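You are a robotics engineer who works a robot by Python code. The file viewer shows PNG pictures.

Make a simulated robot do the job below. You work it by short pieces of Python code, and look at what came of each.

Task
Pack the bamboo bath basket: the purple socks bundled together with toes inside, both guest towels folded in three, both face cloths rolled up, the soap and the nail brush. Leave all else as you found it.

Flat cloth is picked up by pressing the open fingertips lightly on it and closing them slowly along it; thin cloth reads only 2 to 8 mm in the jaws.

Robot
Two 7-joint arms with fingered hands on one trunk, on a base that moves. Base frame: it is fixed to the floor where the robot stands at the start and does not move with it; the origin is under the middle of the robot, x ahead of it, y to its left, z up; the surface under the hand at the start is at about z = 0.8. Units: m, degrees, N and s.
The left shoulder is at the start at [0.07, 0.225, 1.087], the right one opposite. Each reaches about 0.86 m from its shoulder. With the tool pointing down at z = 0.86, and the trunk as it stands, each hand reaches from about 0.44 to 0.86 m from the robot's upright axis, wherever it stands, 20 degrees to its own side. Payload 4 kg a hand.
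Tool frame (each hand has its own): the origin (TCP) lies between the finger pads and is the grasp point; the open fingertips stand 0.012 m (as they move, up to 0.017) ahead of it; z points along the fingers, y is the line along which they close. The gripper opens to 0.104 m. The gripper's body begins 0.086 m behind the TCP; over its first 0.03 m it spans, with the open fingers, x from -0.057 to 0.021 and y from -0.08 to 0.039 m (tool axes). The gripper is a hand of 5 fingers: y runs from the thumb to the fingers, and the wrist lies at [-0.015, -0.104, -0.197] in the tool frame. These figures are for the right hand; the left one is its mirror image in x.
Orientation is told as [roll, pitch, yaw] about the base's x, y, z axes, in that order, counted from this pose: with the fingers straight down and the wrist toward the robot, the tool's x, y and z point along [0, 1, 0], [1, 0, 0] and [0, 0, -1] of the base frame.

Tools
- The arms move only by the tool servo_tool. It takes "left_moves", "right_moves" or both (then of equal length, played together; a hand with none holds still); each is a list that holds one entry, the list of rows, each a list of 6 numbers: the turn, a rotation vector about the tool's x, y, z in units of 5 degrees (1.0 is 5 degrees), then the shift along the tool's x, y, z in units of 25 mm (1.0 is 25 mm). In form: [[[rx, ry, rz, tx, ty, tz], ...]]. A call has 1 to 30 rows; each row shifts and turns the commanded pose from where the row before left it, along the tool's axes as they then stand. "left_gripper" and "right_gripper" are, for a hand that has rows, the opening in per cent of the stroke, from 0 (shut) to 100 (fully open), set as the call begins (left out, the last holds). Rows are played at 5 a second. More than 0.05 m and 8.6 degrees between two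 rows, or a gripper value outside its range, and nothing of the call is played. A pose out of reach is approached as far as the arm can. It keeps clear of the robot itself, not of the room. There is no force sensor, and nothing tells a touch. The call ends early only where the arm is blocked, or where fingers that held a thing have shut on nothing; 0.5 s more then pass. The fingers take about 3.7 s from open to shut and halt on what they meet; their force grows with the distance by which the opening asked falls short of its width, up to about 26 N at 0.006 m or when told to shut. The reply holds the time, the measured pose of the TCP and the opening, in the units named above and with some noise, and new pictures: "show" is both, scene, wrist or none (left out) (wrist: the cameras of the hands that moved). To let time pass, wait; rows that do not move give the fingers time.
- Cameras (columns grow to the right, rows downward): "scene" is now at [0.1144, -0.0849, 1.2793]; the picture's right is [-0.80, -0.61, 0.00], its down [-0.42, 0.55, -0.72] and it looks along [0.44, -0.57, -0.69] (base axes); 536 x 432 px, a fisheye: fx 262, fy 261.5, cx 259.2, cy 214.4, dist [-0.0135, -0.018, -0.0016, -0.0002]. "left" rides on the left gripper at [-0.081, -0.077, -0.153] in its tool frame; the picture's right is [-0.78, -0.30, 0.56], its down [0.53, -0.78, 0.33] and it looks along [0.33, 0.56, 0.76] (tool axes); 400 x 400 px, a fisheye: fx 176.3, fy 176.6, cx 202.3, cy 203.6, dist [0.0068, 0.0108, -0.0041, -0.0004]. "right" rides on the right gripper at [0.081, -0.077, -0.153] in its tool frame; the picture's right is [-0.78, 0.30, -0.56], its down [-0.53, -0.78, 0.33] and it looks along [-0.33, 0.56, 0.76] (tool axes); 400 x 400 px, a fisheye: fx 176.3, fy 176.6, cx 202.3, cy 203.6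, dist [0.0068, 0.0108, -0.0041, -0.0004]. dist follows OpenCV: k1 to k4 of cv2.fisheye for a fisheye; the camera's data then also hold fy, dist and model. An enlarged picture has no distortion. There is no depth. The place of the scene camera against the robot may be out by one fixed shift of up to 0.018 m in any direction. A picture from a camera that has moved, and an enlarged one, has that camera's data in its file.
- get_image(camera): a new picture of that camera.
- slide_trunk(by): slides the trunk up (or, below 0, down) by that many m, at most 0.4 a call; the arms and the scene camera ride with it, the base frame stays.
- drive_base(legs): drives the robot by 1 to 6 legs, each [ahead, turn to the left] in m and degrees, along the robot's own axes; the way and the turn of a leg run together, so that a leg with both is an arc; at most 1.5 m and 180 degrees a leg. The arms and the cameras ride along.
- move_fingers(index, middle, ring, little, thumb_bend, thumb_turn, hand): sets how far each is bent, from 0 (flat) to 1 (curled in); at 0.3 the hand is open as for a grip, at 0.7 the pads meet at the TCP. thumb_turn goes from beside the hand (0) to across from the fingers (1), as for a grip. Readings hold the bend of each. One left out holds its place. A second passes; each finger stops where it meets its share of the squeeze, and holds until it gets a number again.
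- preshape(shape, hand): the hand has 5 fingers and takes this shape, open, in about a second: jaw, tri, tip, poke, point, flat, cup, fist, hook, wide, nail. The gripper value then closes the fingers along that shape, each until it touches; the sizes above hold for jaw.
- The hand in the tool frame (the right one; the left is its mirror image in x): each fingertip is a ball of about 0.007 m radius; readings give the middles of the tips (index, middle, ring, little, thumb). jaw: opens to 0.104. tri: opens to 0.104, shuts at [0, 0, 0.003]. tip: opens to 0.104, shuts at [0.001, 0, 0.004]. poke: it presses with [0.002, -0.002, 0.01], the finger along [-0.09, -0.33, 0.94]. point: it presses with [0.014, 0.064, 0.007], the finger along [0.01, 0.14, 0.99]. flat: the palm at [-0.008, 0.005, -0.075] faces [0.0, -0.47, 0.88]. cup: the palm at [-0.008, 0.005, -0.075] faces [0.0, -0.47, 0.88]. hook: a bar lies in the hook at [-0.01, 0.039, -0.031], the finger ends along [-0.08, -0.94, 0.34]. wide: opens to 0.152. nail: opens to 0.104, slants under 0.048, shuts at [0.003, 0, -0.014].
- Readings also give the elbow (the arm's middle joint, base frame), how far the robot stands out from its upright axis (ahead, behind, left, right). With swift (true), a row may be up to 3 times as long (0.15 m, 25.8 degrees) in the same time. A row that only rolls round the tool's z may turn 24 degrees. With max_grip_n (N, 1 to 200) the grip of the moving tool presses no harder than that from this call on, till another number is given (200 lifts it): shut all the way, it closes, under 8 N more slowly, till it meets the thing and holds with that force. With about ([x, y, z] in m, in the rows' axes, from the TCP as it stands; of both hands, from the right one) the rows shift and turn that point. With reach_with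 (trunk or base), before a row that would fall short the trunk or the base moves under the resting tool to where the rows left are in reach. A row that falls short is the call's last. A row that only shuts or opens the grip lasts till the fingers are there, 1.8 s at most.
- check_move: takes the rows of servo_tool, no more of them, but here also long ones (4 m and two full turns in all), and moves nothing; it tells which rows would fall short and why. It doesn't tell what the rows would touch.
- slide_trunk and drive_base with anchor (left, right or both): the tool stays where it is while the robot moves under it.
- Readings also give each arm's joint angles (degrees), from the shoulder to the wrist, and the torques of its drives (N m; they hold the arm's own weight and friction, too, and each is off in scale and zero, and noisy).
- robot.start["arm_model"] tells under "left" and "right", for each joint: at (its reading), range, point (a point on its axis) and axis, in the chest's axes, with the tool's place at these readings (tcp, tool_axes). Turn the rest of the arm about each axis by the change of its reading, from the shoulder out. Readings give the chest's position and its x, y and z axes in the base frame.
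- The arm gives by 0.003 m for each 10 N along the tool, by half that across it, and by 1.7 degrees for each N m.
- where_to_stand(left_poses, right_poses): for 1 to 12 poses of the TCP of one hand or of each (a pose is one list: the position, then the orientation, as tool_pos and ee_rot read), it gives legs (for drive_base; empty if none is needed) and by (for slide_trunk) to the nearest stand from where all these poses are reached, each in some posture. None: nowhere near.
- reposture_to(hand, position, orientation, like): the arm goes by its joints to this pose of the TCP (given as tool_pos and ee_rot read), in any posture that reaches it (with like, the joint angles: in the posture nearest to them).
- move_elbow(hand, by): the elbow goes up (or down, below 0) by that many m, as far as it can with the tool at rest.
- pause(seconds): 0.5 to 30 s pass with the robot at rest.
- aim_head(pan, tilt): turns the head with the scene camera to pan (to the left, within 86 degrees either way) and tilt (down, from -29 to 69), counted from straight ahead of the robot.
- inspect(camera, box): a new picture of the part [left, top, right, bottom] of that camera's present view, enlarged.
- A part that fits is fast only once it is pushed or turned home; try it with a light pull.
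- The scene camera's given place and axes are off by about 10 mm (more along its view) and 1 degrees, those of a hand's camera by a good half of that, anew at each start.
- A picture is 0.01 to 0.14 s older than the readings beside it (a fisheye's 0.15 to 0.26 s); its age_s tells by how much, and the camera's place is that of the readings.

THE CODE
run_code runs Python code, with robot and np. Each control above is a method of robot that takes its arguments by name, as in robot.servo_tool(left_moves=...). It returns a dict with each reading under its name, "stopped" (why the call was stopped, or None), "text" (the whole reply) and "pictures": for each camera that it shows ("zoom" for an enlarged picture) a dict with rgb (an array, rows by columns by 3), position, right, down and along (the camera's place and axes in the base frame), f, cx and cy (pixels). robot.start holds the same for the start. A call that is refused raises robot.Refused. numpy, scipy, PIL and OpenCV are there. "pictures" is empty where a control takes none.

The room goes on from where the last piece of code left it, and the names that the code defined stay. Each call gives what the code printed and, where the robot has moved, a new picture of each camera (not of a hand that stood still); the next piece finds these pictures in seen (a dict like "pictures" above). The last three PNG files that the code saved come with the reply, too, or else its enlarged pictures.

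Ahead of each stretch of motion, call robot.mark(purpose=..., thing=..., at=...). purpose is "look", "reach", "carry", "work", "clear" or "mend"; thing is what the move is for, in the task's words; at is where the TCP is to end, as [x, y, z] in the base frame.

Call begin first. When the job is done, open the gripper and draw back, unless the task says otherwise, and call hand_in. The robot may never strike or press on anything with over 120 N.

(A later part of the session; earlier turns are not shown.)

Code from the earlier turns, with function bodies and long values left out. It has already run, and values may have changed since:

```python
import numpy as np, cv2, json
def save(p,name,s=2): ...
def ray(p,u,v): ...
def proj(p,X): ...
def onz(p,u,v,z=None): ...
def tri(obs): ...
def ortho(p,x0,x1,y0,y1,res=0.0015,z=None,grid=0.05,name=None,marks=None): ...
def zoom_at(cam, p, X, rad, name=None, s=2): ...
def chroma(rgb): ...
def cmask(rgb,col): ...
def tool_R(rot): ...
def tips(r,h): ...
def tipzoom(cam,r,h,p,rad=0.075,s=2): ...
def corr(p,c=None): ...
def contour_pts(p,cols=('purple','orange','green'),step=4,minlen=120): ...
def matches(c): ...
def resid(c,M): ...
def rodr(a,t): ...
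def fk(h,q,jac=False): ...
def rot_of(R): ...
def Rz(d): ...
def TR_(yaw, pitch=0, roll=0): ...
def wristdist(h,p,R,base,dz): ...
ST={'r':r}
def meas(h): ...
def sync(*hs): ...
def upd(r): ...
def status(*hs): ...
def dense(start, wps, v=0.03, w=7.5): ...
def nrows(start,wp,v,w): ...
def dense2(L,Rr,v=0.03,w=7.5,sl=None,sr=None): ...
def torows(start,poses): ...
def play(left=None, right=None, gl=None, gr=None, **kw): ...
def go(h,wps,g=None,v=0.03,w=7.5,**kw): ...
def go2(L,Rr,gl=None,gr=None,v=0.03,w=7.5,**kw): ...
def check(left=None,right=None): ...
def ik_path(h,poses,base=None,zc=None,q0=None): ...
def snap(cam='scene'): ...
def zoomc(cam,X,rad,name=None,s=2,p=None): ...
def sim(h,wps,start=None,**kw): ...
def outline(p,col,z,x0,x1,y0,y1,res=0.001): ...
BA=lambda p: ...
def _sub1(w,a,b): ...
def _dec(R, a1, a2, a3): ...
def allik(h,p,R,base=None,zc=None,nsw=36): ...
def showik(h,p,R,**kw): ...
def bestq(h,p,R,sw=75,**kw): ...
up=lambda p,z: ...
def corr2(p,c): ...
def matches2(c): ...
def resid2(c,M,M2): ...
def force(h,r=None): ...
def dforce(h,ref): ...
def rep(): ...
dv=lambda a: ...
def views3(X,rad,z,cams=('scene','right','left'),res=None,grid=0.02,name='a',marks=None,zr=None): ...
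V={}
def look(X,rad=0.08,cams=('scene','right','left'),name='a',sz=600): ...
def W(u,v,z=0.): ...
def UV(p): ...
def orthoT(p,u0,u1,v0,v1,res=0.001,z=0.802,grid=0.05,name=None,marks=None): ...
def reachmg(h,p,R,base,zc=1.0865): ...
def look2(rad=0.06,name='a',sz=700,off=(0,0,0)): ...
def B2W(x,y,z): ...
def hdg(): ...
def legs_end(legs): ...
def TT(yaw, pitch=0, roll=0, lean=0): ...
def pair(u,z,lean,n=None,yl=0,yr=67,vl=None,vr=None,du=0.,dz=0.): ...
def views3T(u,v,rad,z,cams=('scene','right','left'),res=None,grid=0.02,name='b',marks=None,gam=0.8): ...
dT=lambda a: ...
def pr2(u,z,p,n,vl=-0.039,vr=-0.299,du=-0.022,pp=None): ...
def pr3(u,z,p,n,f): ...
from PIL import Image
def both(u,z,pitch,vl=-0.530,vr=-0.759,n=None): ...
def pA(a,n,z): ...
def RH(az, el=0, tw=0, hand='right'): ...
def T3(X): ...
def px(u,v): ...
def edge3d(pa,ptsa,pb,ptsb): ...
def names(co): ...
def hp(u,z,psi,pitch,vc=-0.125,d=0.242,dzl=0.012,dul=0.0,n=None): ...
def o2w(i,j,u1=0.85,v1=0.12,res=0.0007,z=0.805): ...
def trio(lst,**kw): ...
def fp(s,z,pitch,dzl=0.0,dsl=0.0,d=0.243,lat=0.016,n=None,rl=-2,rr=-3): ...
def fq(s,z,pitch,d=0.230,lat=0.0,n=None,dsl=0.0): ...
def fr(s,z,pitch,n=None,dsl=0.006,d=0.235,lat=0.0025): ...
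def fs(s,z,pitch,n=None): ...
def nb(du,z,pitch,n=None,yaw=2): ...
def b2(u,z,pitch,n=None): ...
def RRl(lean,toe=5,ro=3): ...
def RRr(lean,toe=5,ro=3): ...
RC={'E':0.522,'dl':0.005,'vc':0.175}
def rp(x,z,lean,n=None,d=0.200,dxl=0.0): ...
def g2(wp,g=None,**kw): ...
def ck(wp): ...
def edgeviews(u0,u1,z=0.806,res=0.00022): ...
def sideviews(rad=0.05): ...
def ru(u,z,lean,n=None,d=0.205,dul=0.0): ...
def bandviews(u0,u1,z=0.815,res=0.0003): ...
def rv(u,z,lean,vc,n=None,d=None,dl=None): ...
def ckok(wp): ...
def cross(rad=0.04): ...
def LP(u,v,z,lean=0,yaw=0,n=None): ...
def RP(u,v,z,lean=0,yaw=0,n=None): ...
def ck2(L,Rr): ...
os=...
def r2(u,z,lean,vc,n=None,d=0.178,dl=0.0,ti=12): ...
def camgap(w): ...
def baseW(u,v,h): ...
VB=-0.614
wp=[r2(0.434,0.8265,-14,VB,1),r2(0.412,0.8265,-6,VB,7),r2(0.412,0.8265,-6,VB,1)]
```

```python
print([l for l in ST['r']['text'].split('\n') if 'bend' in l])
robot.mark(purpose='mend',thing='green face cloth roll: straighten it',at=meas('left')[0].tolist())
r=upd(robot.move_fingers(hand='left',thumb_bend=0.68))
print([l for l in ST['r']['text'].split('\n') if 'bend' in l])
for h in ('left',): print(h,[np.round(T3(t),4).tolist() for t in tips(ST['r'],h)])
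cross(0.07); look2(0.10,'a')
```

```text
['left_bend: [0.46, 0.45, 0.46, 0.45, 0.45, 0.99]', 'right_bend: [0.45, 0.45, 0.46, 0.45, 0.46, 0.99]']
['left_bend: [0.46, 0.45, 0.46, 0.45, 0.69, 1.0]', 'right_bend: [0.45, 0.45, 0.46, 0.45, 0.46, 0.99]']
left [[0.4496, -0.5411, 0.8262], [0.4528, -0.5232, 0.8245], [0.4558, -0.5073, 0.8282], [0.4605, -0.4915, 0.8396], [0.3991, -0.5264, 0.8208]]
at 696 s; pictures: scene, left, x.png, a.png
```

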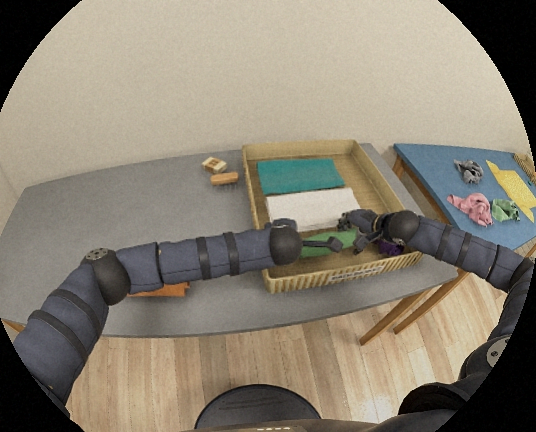

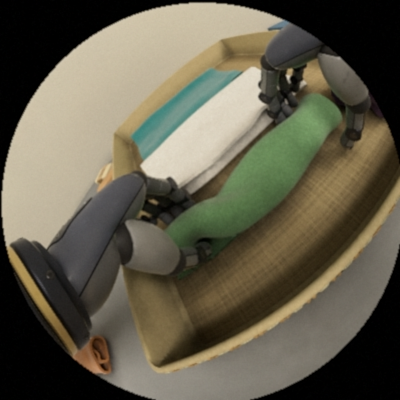

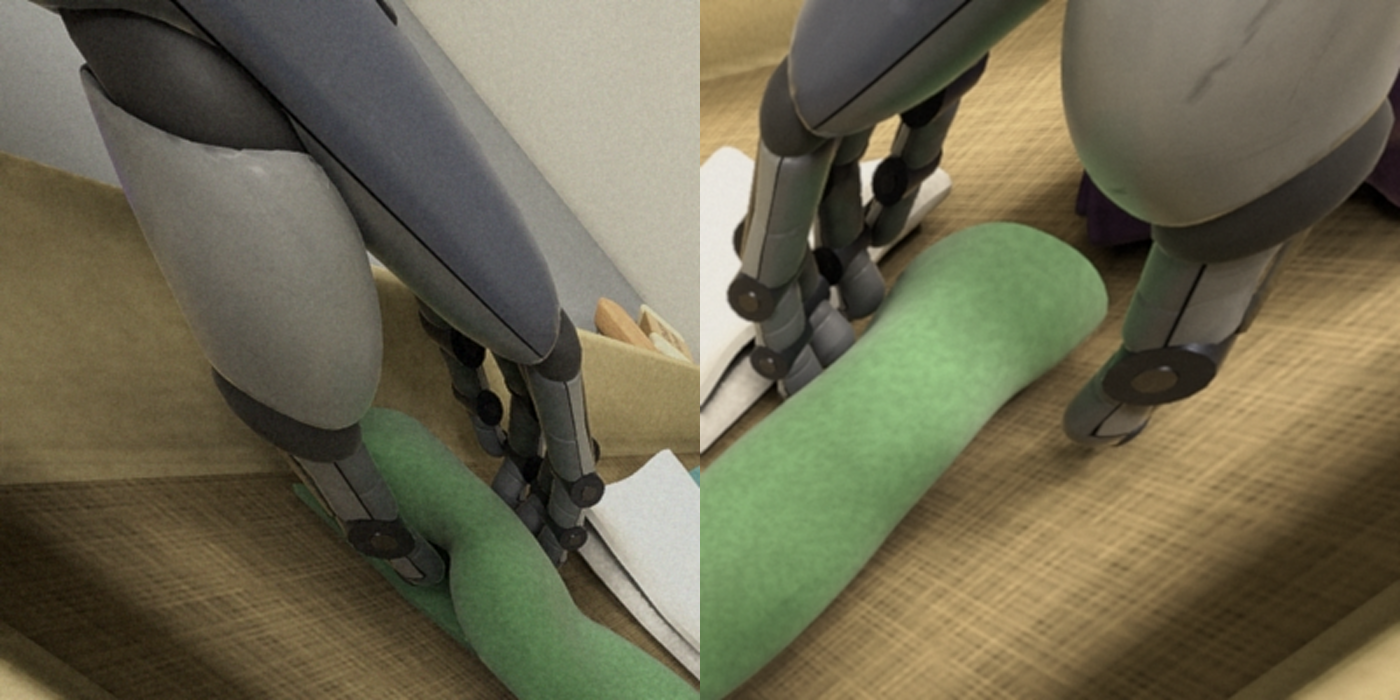

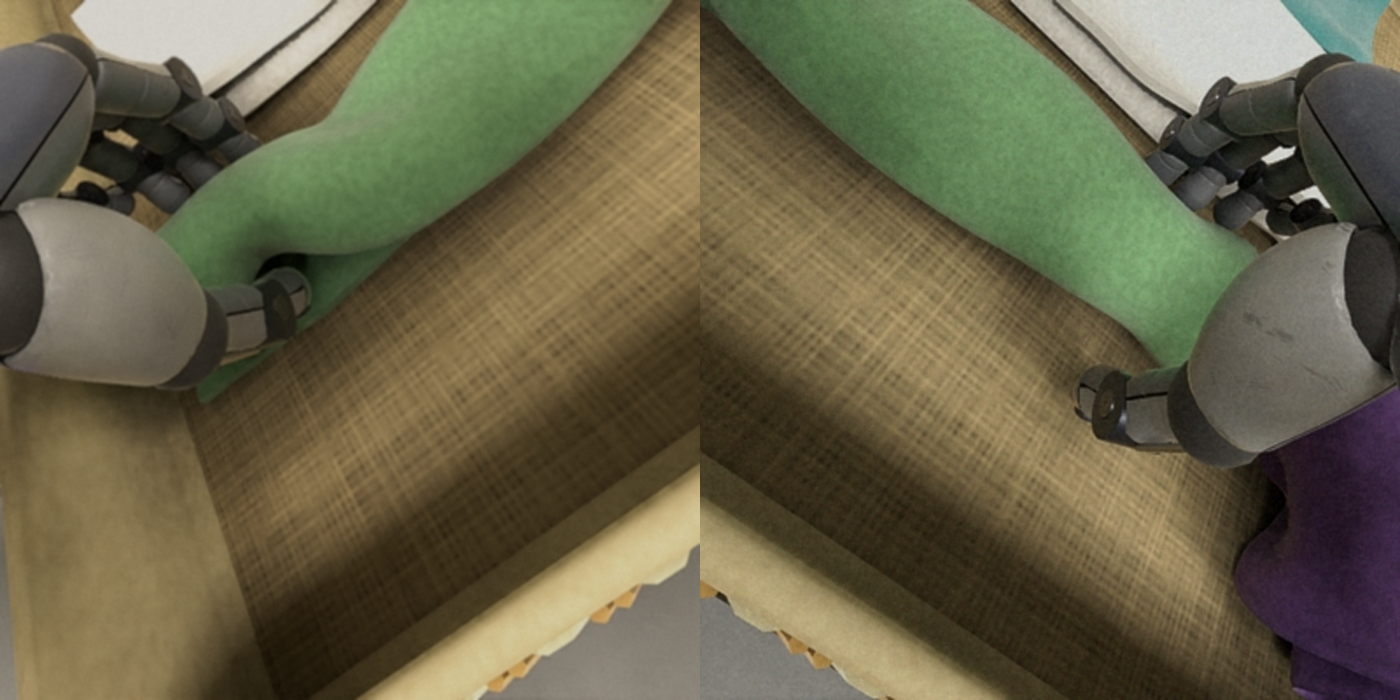

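```python
robot.mark(purpose='clear',thing='green face cloth roll',at=W(0.405,VB,0.93).tolist())
g2([r2(0.412,0.8325,-5,VB,2)])
g2([r2(0.410,0.834,-4,VB,4),r2(0.408,0.86,-1,VB,3),r2(0.405,0.925,0,VB,3)],g=0.068)
RC['vc']=VB
bandviews(0.30,0.50,z=0.822)
V['s']=zoomc('scene',W(0.42,-0.61,0.83),0.2,'s')
look2(0.13,'a',off=(0,0,-0.09))
```

```text
at 699 s; pictures: scene, right, left, bv.png, s.png, a.png
```

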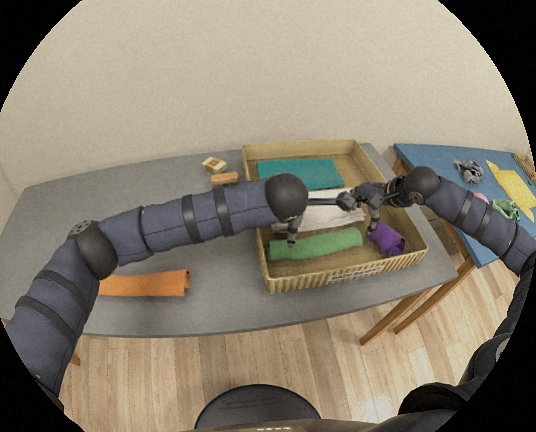

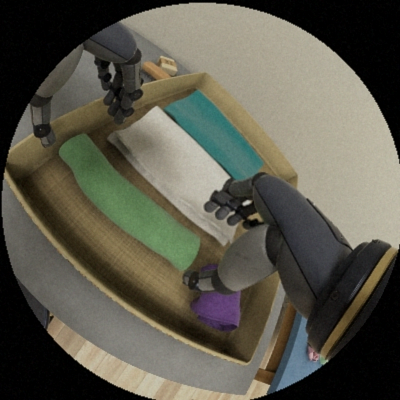

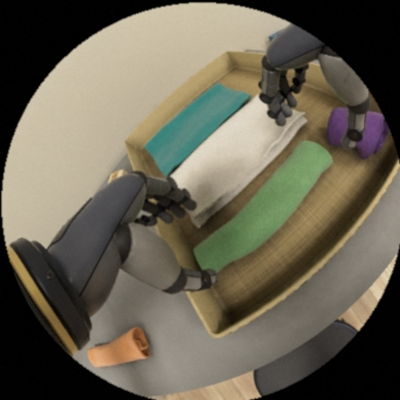

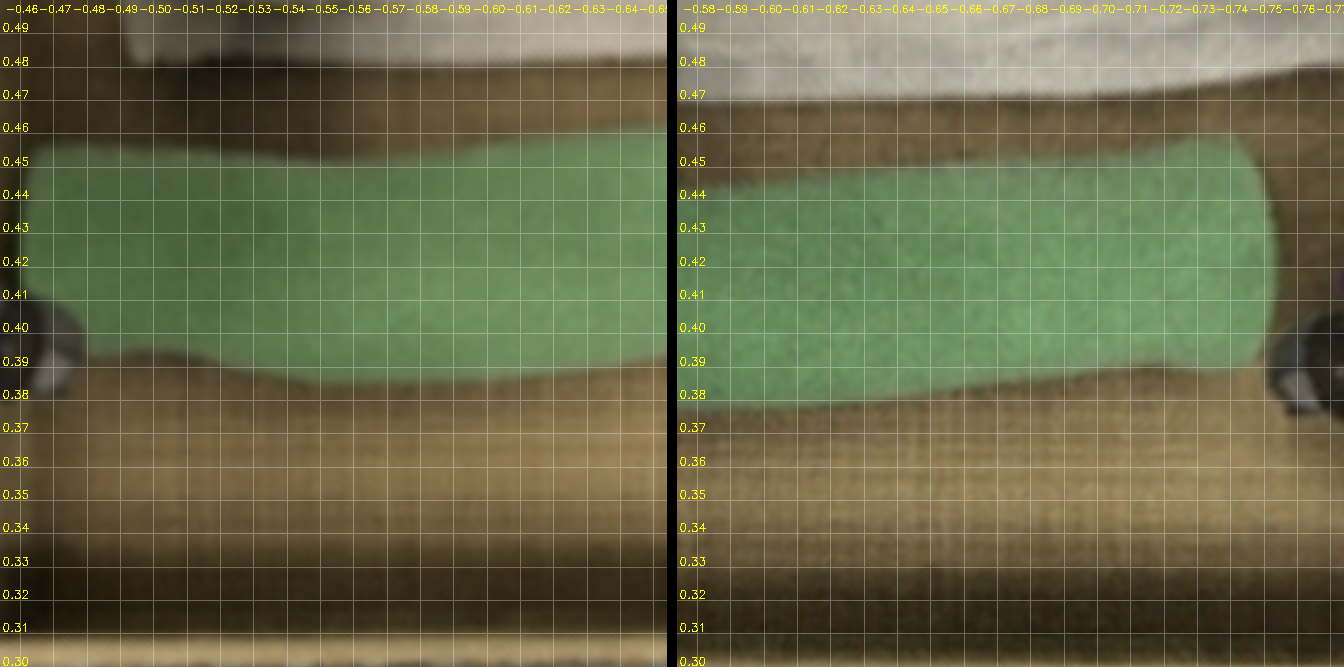

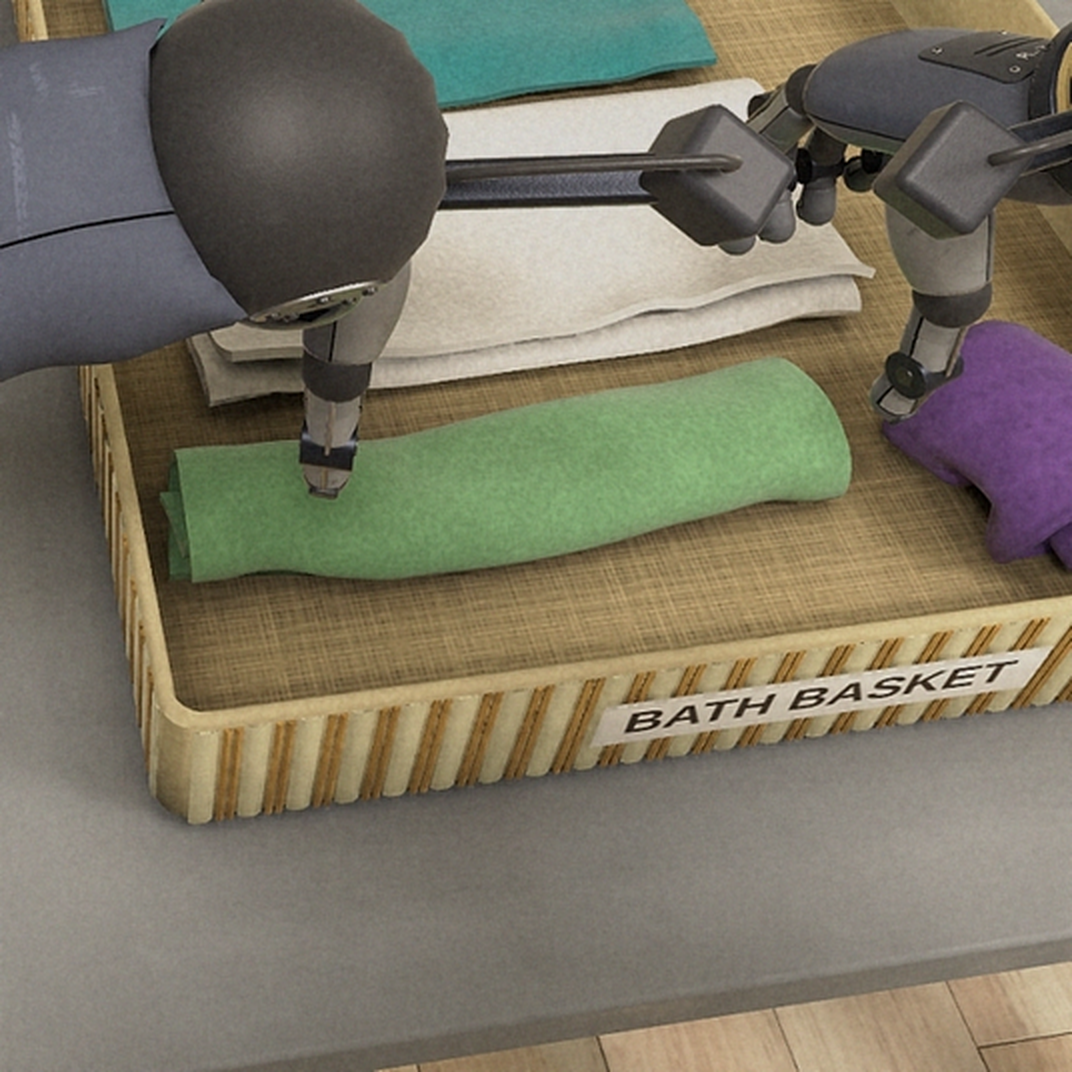

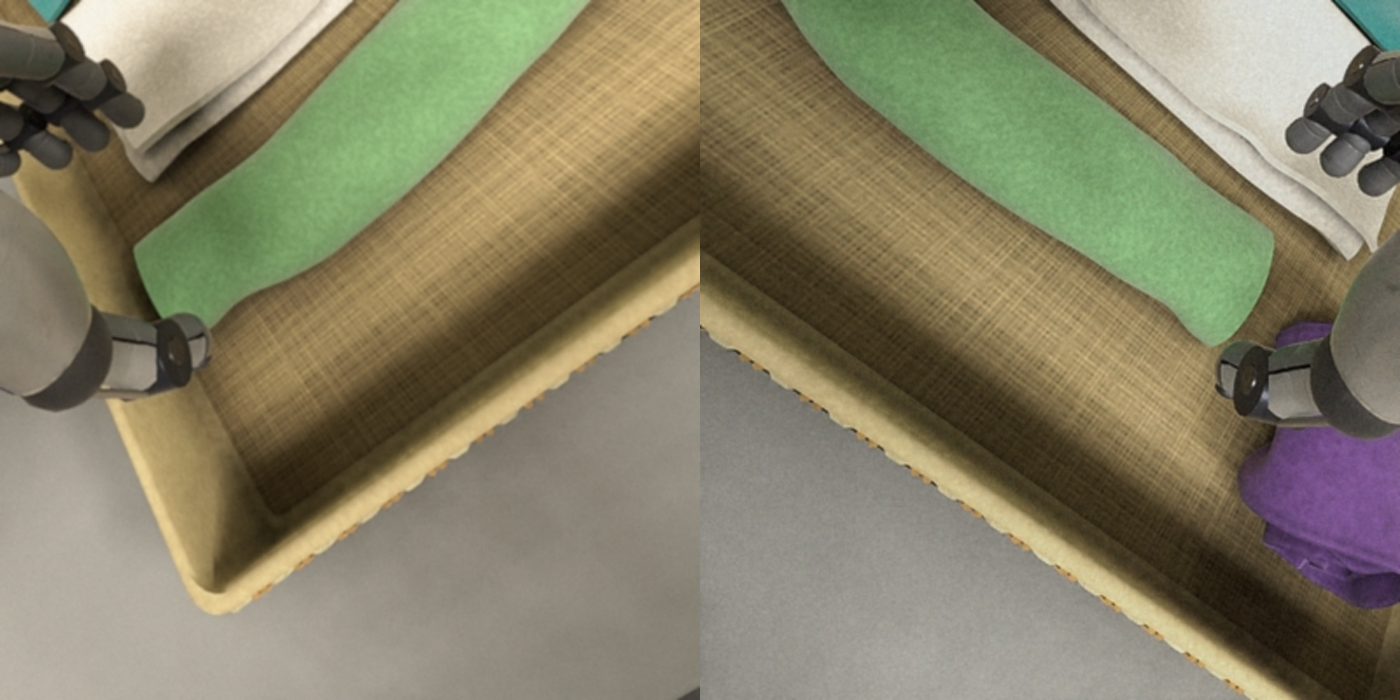

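```python
VO=-0.123
wp=[r2(0.39,0.93,0,-0.45),r2(0.36,0.90,-2,-0.20),r2(0.354,0.868,-2.5,VO)]
if ckok(wp+[r2(0.354,0.816,-2.5,VO),r2(0.33,0.816,-5,VO)]):
    robot.mark(purpose='reach',thing='orange face cloth roll',at=W(0.354,VO,0.816).tolist())
    g2(wp,g=0.088,v=0.035)
    RC['vc']=VO
    ref={h:force(h)[1] for h in ('left','right')}
    bandviews(0.27,0.43,z=0.817)
    for h in ('left','right'): print(h,[np.round(T3(t),4).tolist() for t in tips(ST['r'],h)])
    V['e']=zoomc('scene',W(0.41,-0.47,0.825),0.055,'e')
    V['s']=zoomc('scene',W(0.55,-0.66,0.83),0.33,'s')
```

```text
['every row is in reach']
left [[0.4011, -0.0511, 0.8672], [0.4062, -0.0347, 0.8657], [0.4103, -0.0189, 0.8693], [0.4113, -0.0037, 0.8848], [0.3031, -0.0238, 0.8633]]
right [[0.4024, -0.1971, 0.8666], [0.4068, -0.2139, 0.8658], [0.4105, -0.2295, 0.8699], [0.4123, -0.2454, 0.8865], [0.3031, -0.2243, 0.863]]
at 703 s; pictures: scene, right, left, bv.png, e.png, s.png
```

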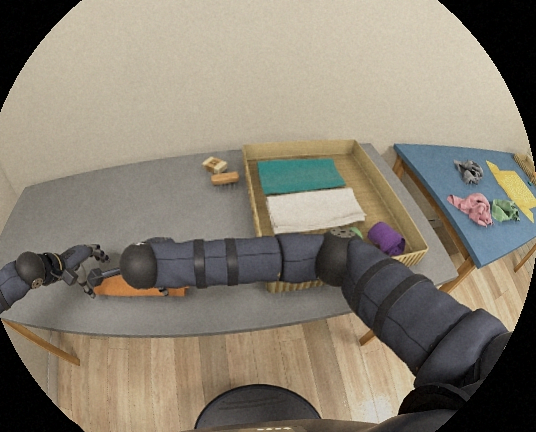

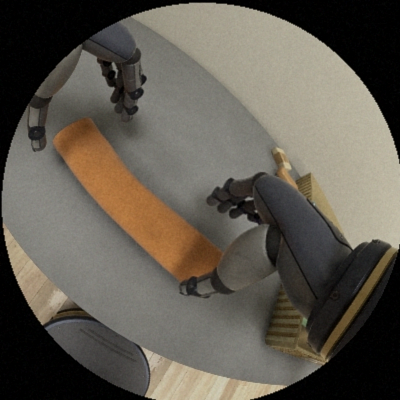

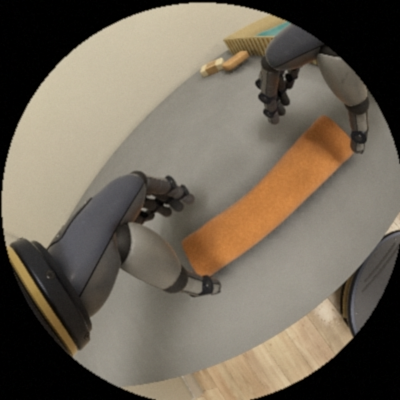

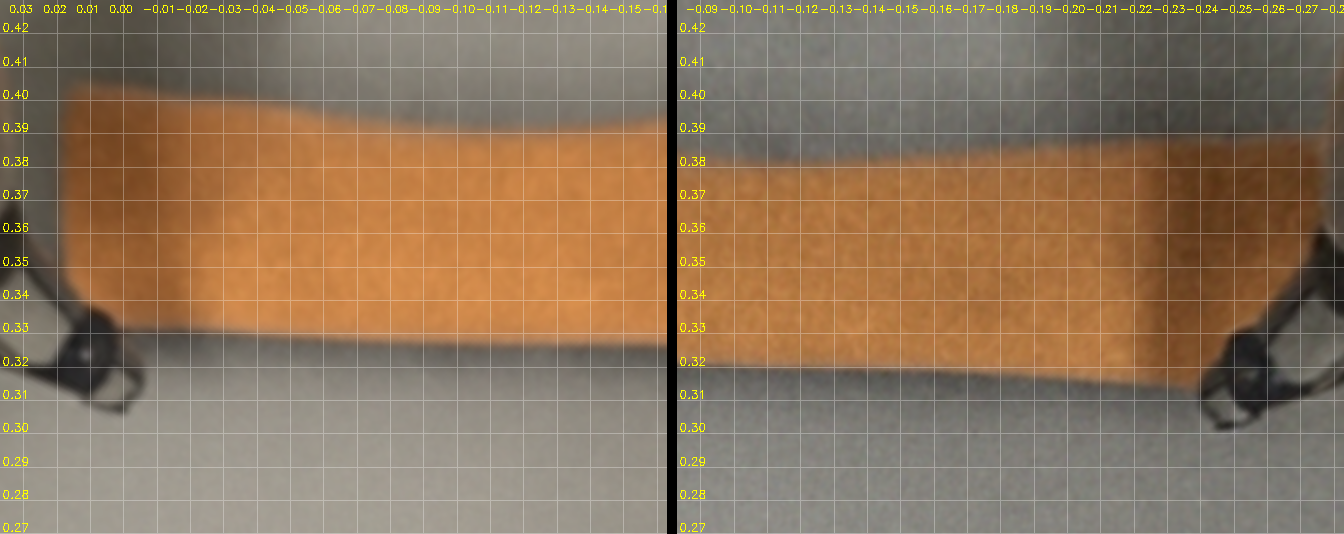

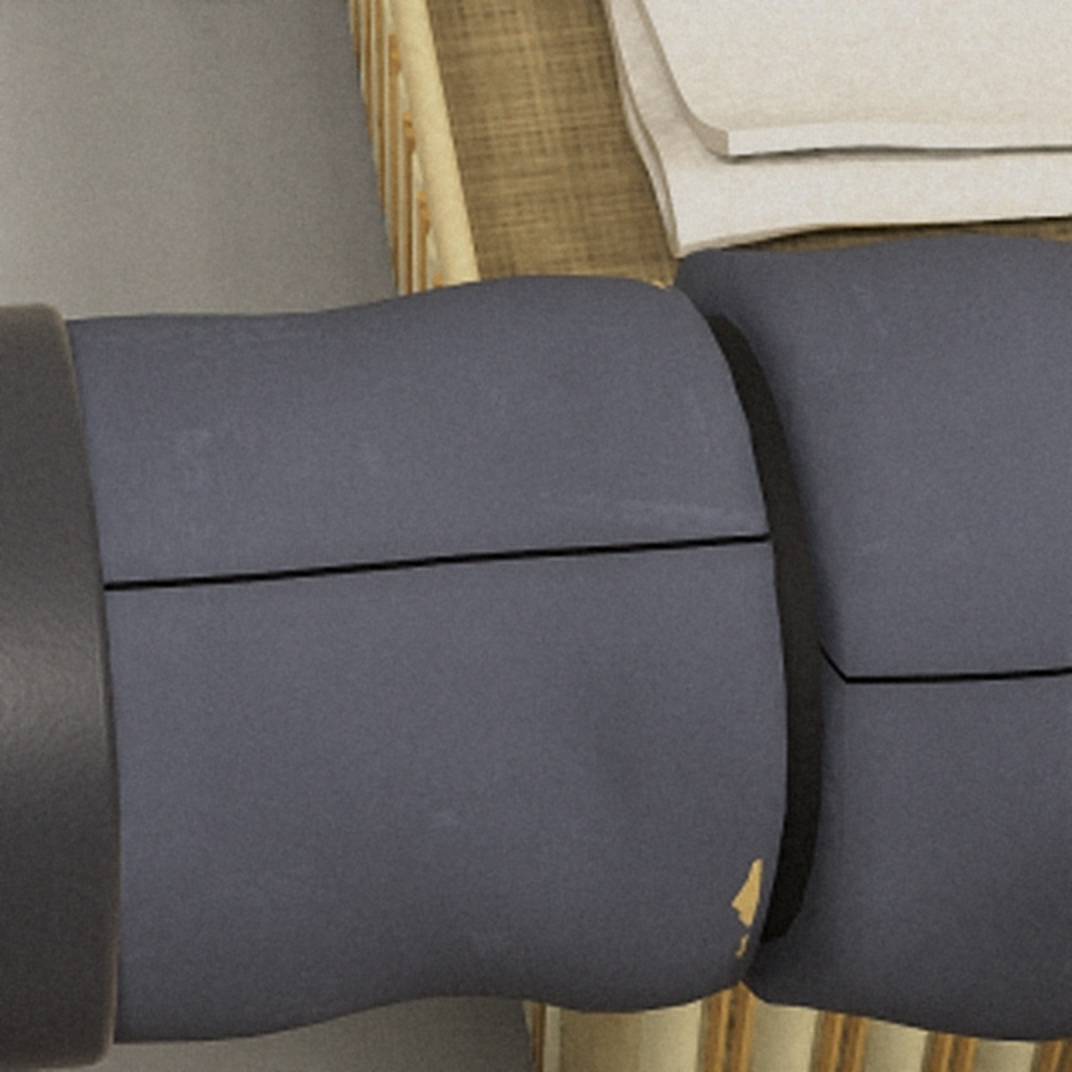

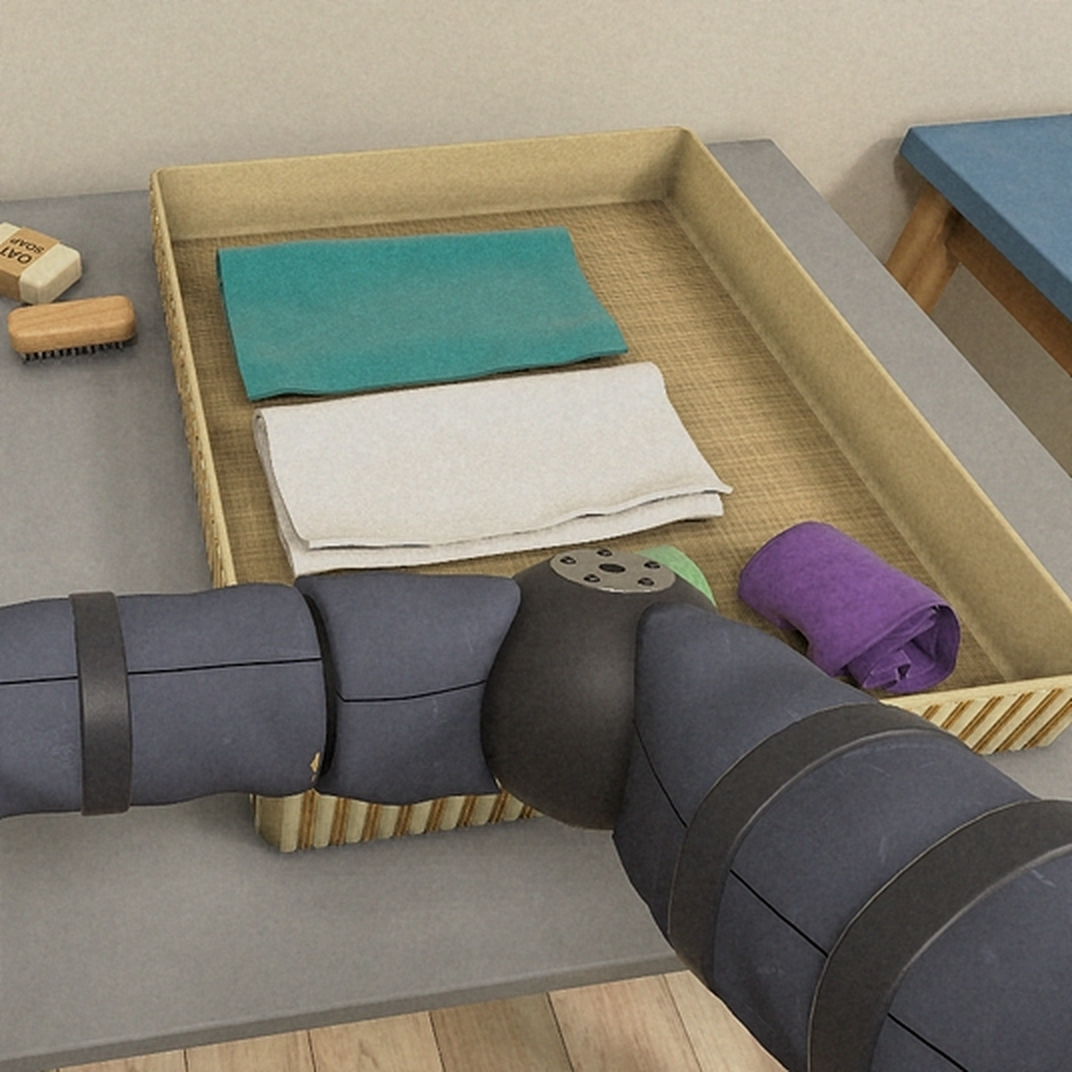

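```python
robot.mark(purpose='reach',thing='orange face cloth roll',at=W(0.354,VO,0.8185).tolist())
g2([r2(0.354,0.832,-6,VO,3,dl=0.007),r2(0.354,0.8183,-6.5,VO,2,dl=0.007)])
rep()
robot.mark(purpose='work',thing='orange face cloth roll: snug and hold',at=W(0.338,VO,0.8172).tolist())
g2([r2(0.338,0.8172,-17,VO,10,dl=0.006),r2(0.338,0.8172,-17,VO,1,dl=0.006)],g=0.034)
rep()
for h in ('left','right'): print(h,[np.round(T3(t),4).tolist() for t in tips(ST['r'],h)])
cross(0.06); look2(0.09,'a')
V['e']=zoomc('scene',W(0.34,-0.255,0.825),0.055,'e')
```

```text
left z 0.8187 err [-0.3  0.1  0.4] F [ 2.6 -1.2 -2.3] tipz [0.8134 0.8121 0.8032] w 0.0862 [-2.8, -6.0, -19.8]
right z 0.8185 err [ 0.5 -0.4  0.2] F [-0.5 -1.9  2.2] tipz [0.8136 0.8132 0.8026] w 0.0874 [-1.5, -6.3, 4.7]
left z 0.8186 err [-0.9 -0.5  1.4] F [ 9.3 -5.4 -4.9] tipz [0.8119 0.8129 0.8036] w 0.0191 [-0.2, -16.4, -20.2]
right z 0.8172 err [ 0. -1.  0.] F [ 1.7 -1.1  1.4] tipz [0.811  0.8119 0.804 ] w 0.0215 [-3.7, -16.6, 5.0]
left [[0.3582, -0.0444, 0.8189], [0.3625, -0.0275, 0.8199], [0.3594, -0.0093, 0.8214], [0.3602, 0.0056, 0.8335], [0.3268, -0.0323, 0.8106]]
right [[0.3528, -0.2038, 0.818], [0.356, -0.2197, 0.8189], [0.3537, -0.2371, 0.8215], [0.3556, -0.2527, 0.8344], [0.3225, -0.2152, 0.811]]
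at 707 s; pictures: scene, right, left, x.png, a.png, e.png
```

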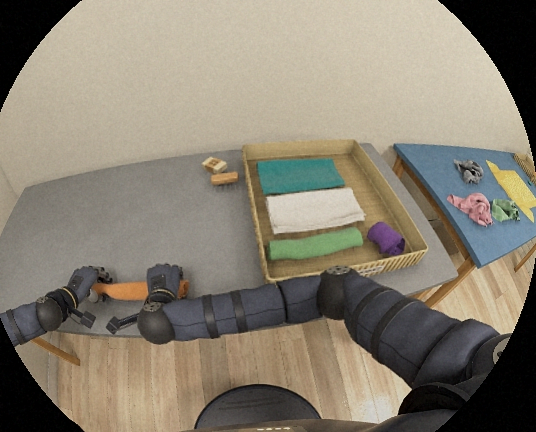

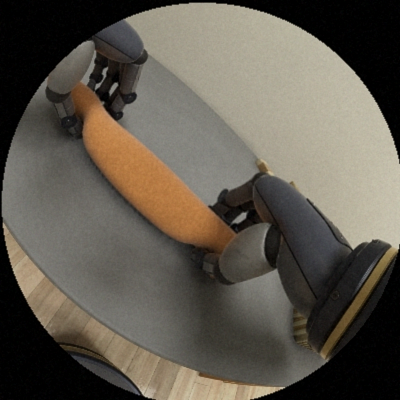

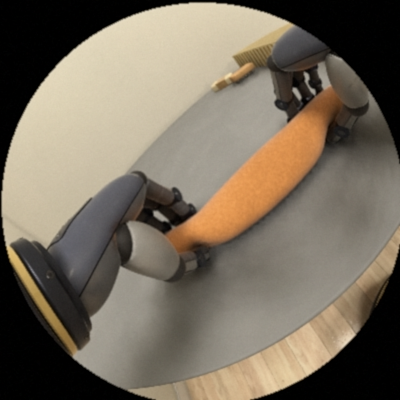

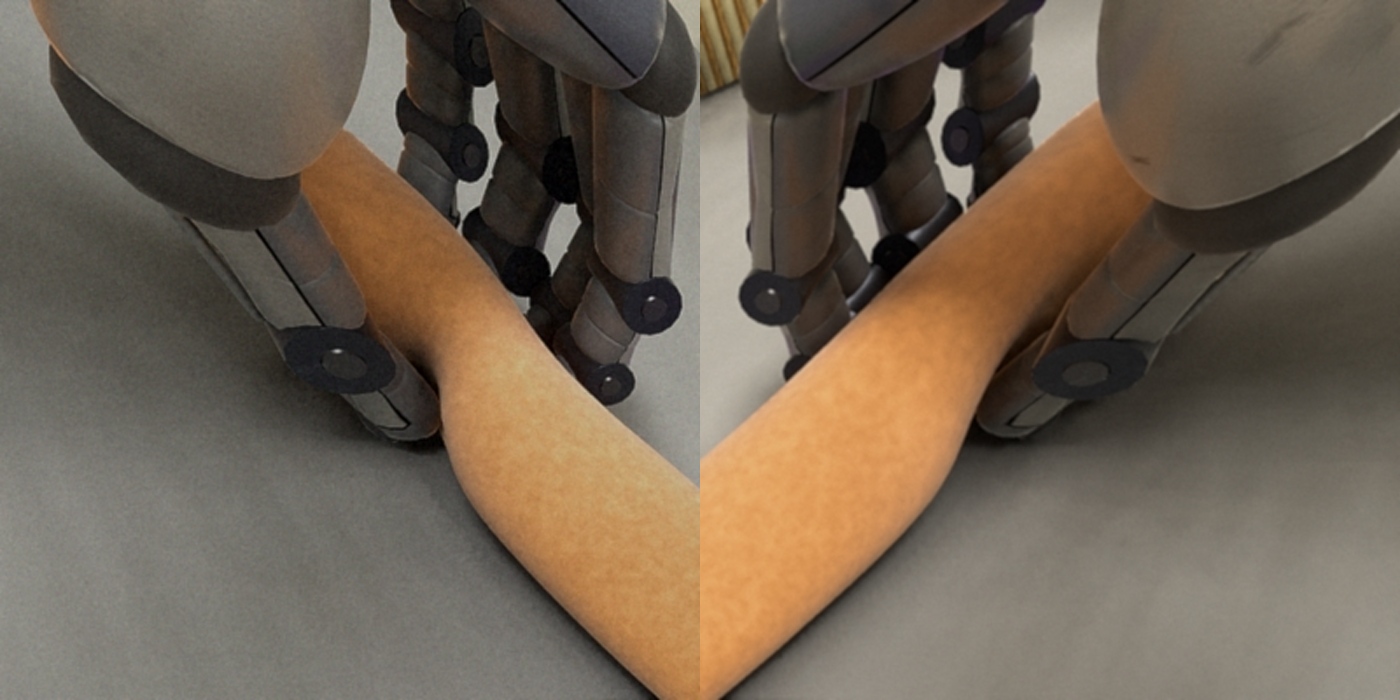

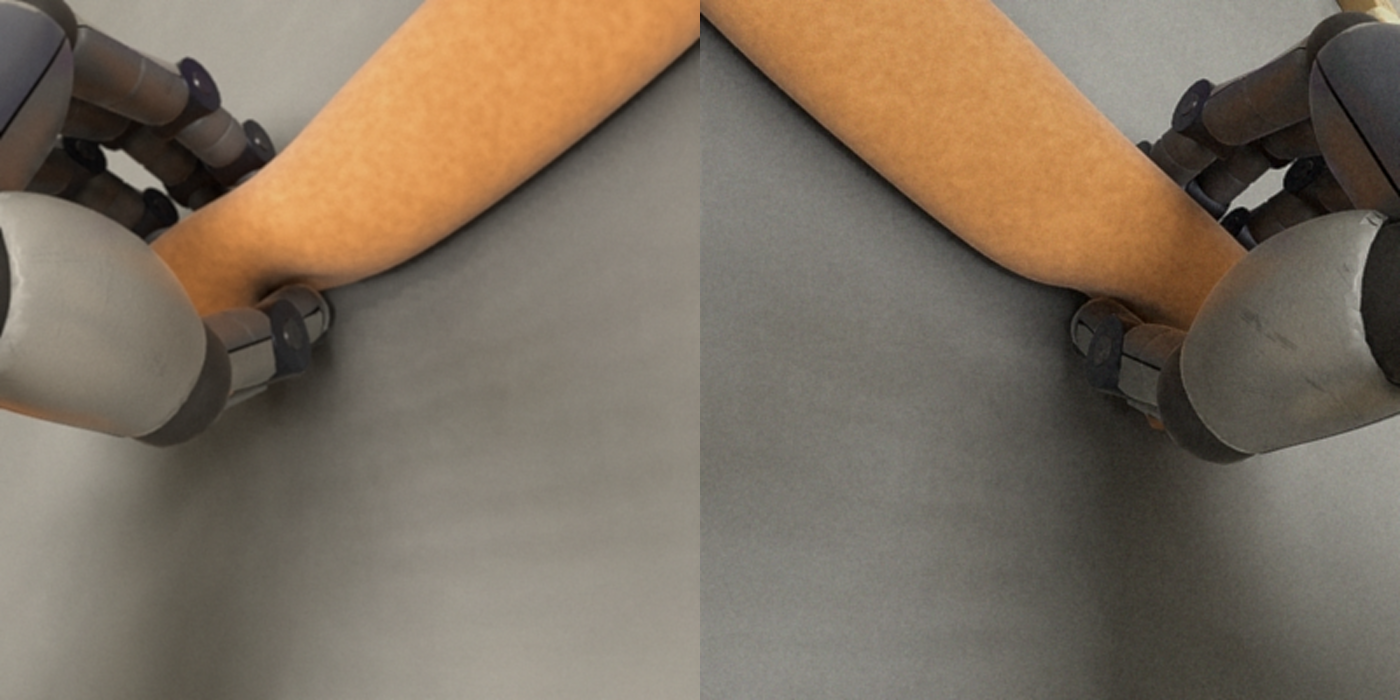

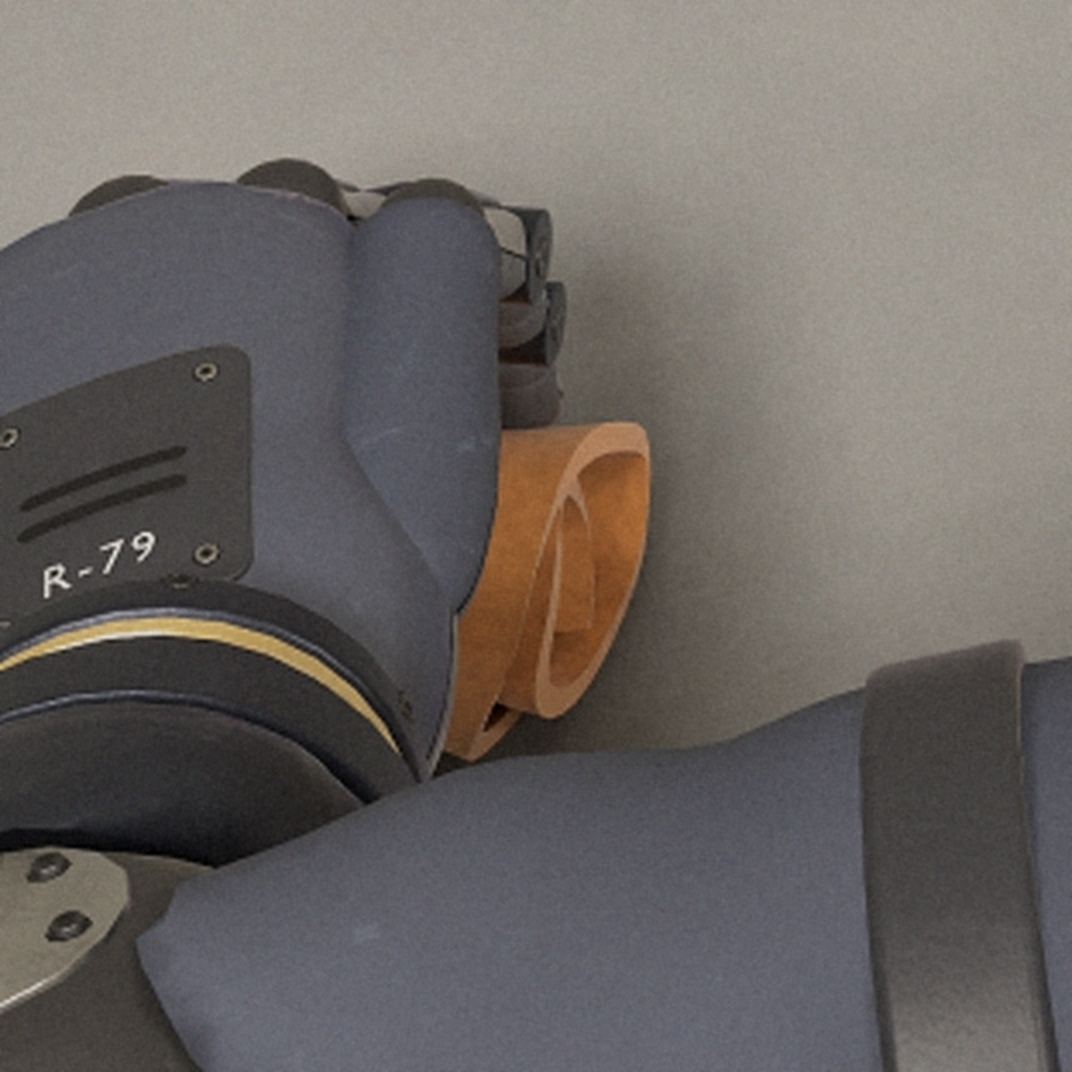

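```python
print(status())
```

```text
left [ 0.3356 -0.0797  0.8186] rot [-0.2, -16.4, -20.2] err mm [-0.9 -0.5  1.4] deg 0.3 w 0.0191 q [33.1, 81.2, -73.1, 116.8, -5.4, -24.7, 84.2] elb [0.01, 0.175, 1.144]
right [ 0.307  -0.2558  0.8172] rot [-3.7, -16.6, 5.0] err mm [ 0. -1.  0.] deg 0.1 w 0.0215 q [49.3, -2.9, -92.2, 91.2, -4.3, -87.5, 82.4] elb [0.122, -0.581, 0.984]
t 707.3 base [-0.1748, -0.3495, -7.2] chest z 1.1987
None
at 707 s; pictures: none, as the robot has not moved
```

```python
p=snap('scene'); Image.fromarray(p['rgb']).resize((1072,864),Image.BICUBIC).save('s.png')
look2(0.09,'a')
orthoT(p,0.25,0.9,-0.95,-0.40,res=0.0007,z=0.84,grid=0.05,name='ob')
```

```text
at 707 s; pictures: s.png, a.png, ob.png
```

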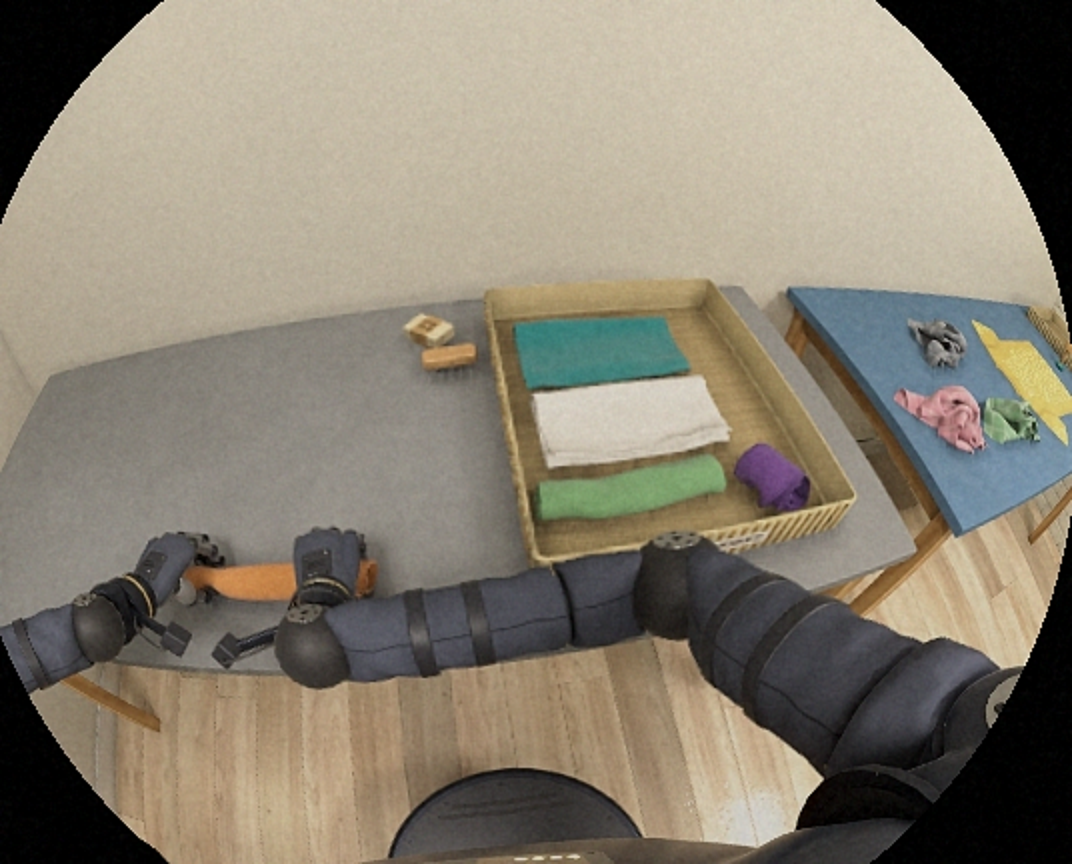

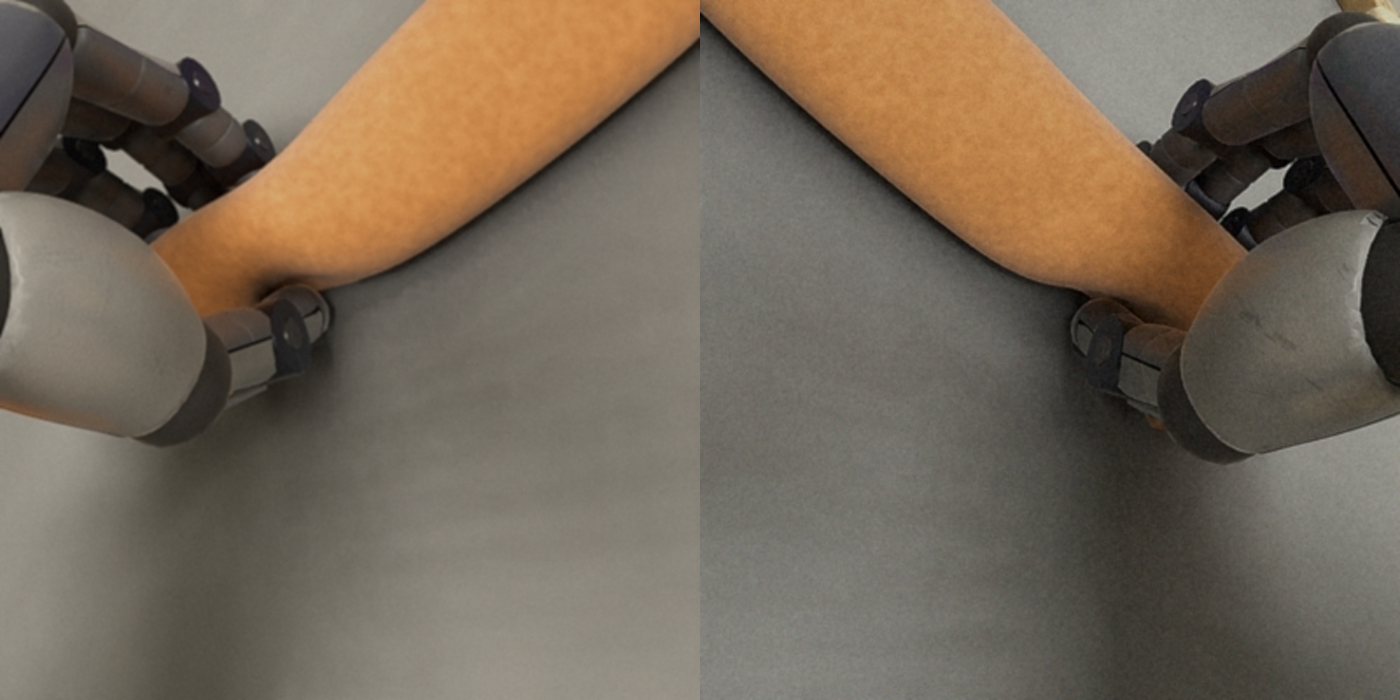

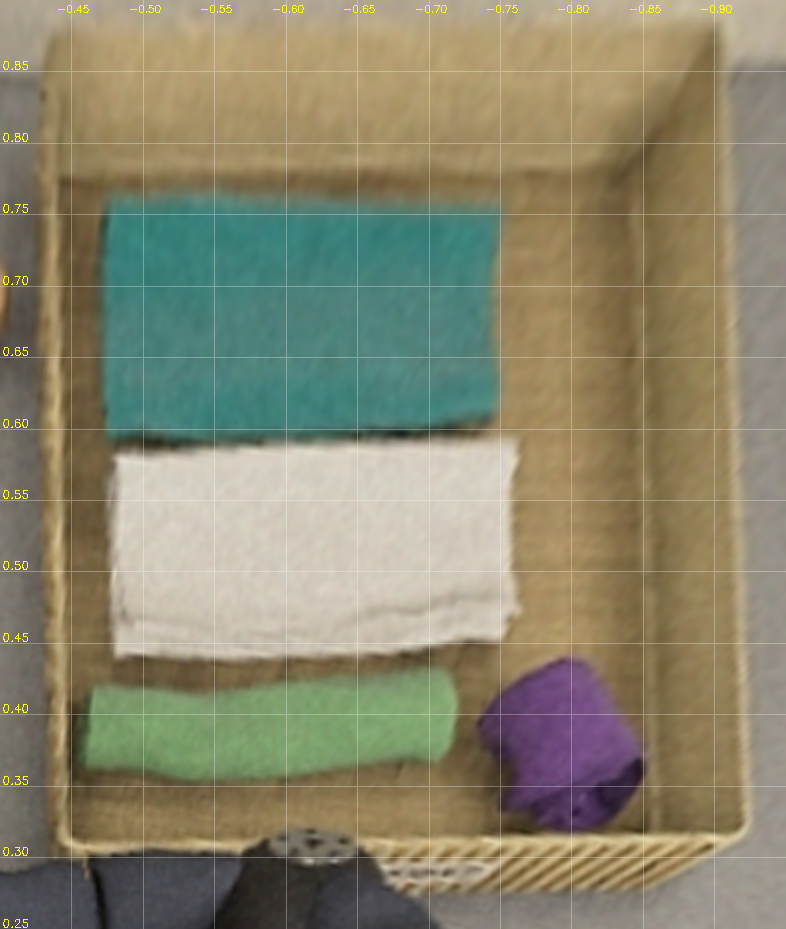

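```python
VO=-0.123
VB=-0.607
wp=[r2(0.340,0.86,-12,VO,dl=0.006),r2(0.350,0.93,-3,VO-0.03,dl=0.006),r2(0.37,0.945,0,-0.30,dl=0.005),r2(0.38,0.945,5,-0.52,dl=0.004),r2(0.385,0.925,10,VB,dl=0.004)]
print(ckok(wp))
for ln in (10,15,20,25):
    print(ln,ckok(wp+[r2(0.37,0.87,ln,VB,dl=0.004),r2(0.355,0.826,ln,VB,dl=0.004)]))
b=ST['r']['robot x, y, heading']
for ln in (0,10,20):
    l,r=r2(0.36,0.826,ln,VB,dl=0.004)
    print(ln,reachmg('left',l[0],l[1],tuple(b),1.1987),reachmg('right',r[0],r[1],tuple(b),1.1987))
```

```text
['every row is in reach']
True
['every row is in reach']
10 True
['every row is in reach']
15 True
['every row is in reach']
20 True
['every row is in reach']
25 True
0 (75, [65, 0, -94, 87, 29, -75, 84], 23) (90, [29, 72, -53, 113, 44, -45, 38], 70)
10 (75, [66, -1, -91, 81, 42, -73, 77], 22) (90, [45, 70, -65, 107, 59, -52, 31], 62)
20 (75, [68, -2, -89, 73, 55, -72, 69], 20) (90, [55, 66, -73, 100, 70, -60, 25], 54)
at 707 s; pictures: scene
```

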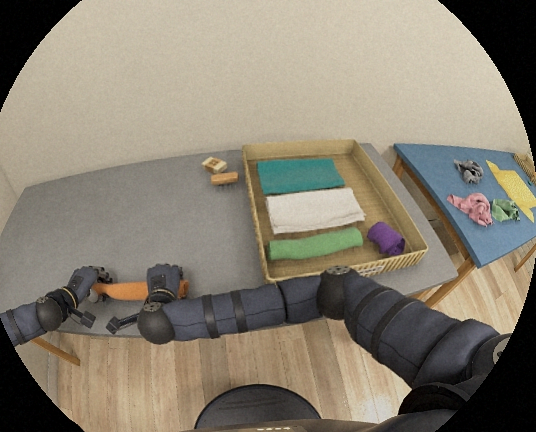

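```python
robot.mark(purpose='carry',thing='rolled orange face cloth',at=[float(x) for x in W(0.355,VB-0.089,0.826)])
w1=[r2(0.340,0.85,-14,VO,n=3,dl=0.006),r2(0.350,0.93,-3,VO-0.03,n=4,dl=0.006)]
if ckok(w1):
    g2(w1)
status()
look2(0.10,'a')
cross(0.07)
```

```text
['every row is in reach']
left [ 0.3447 -0.1114  0.9307] rot [-3.1, -2.7, -19.9] err mm [ 0.3 -0.9  0.7] deg 0.5 w 0.0144 q [62.3, 80.8, -75.1, 123.0, 57.3, -47.2, 40.7] elb [0.033, 0.172, 1.169]
right [ 0.3148 -0.2873  0.9297] rot [-0.8, -2.8, 4.4] err mm [-0.1 -1.1 -0.3] deg 0.2 w 0.0191 q [61.1, 0.4, -76.7, 100.8, 23.0, -97.9, 72.3] elb [0.162, -0.606, 1.042]
t 709.2 base [-0.1748, -0.3495, -7.2] chest z 1.1976
at 713 s; pictures: scene, right, left, a.png, x.png
```

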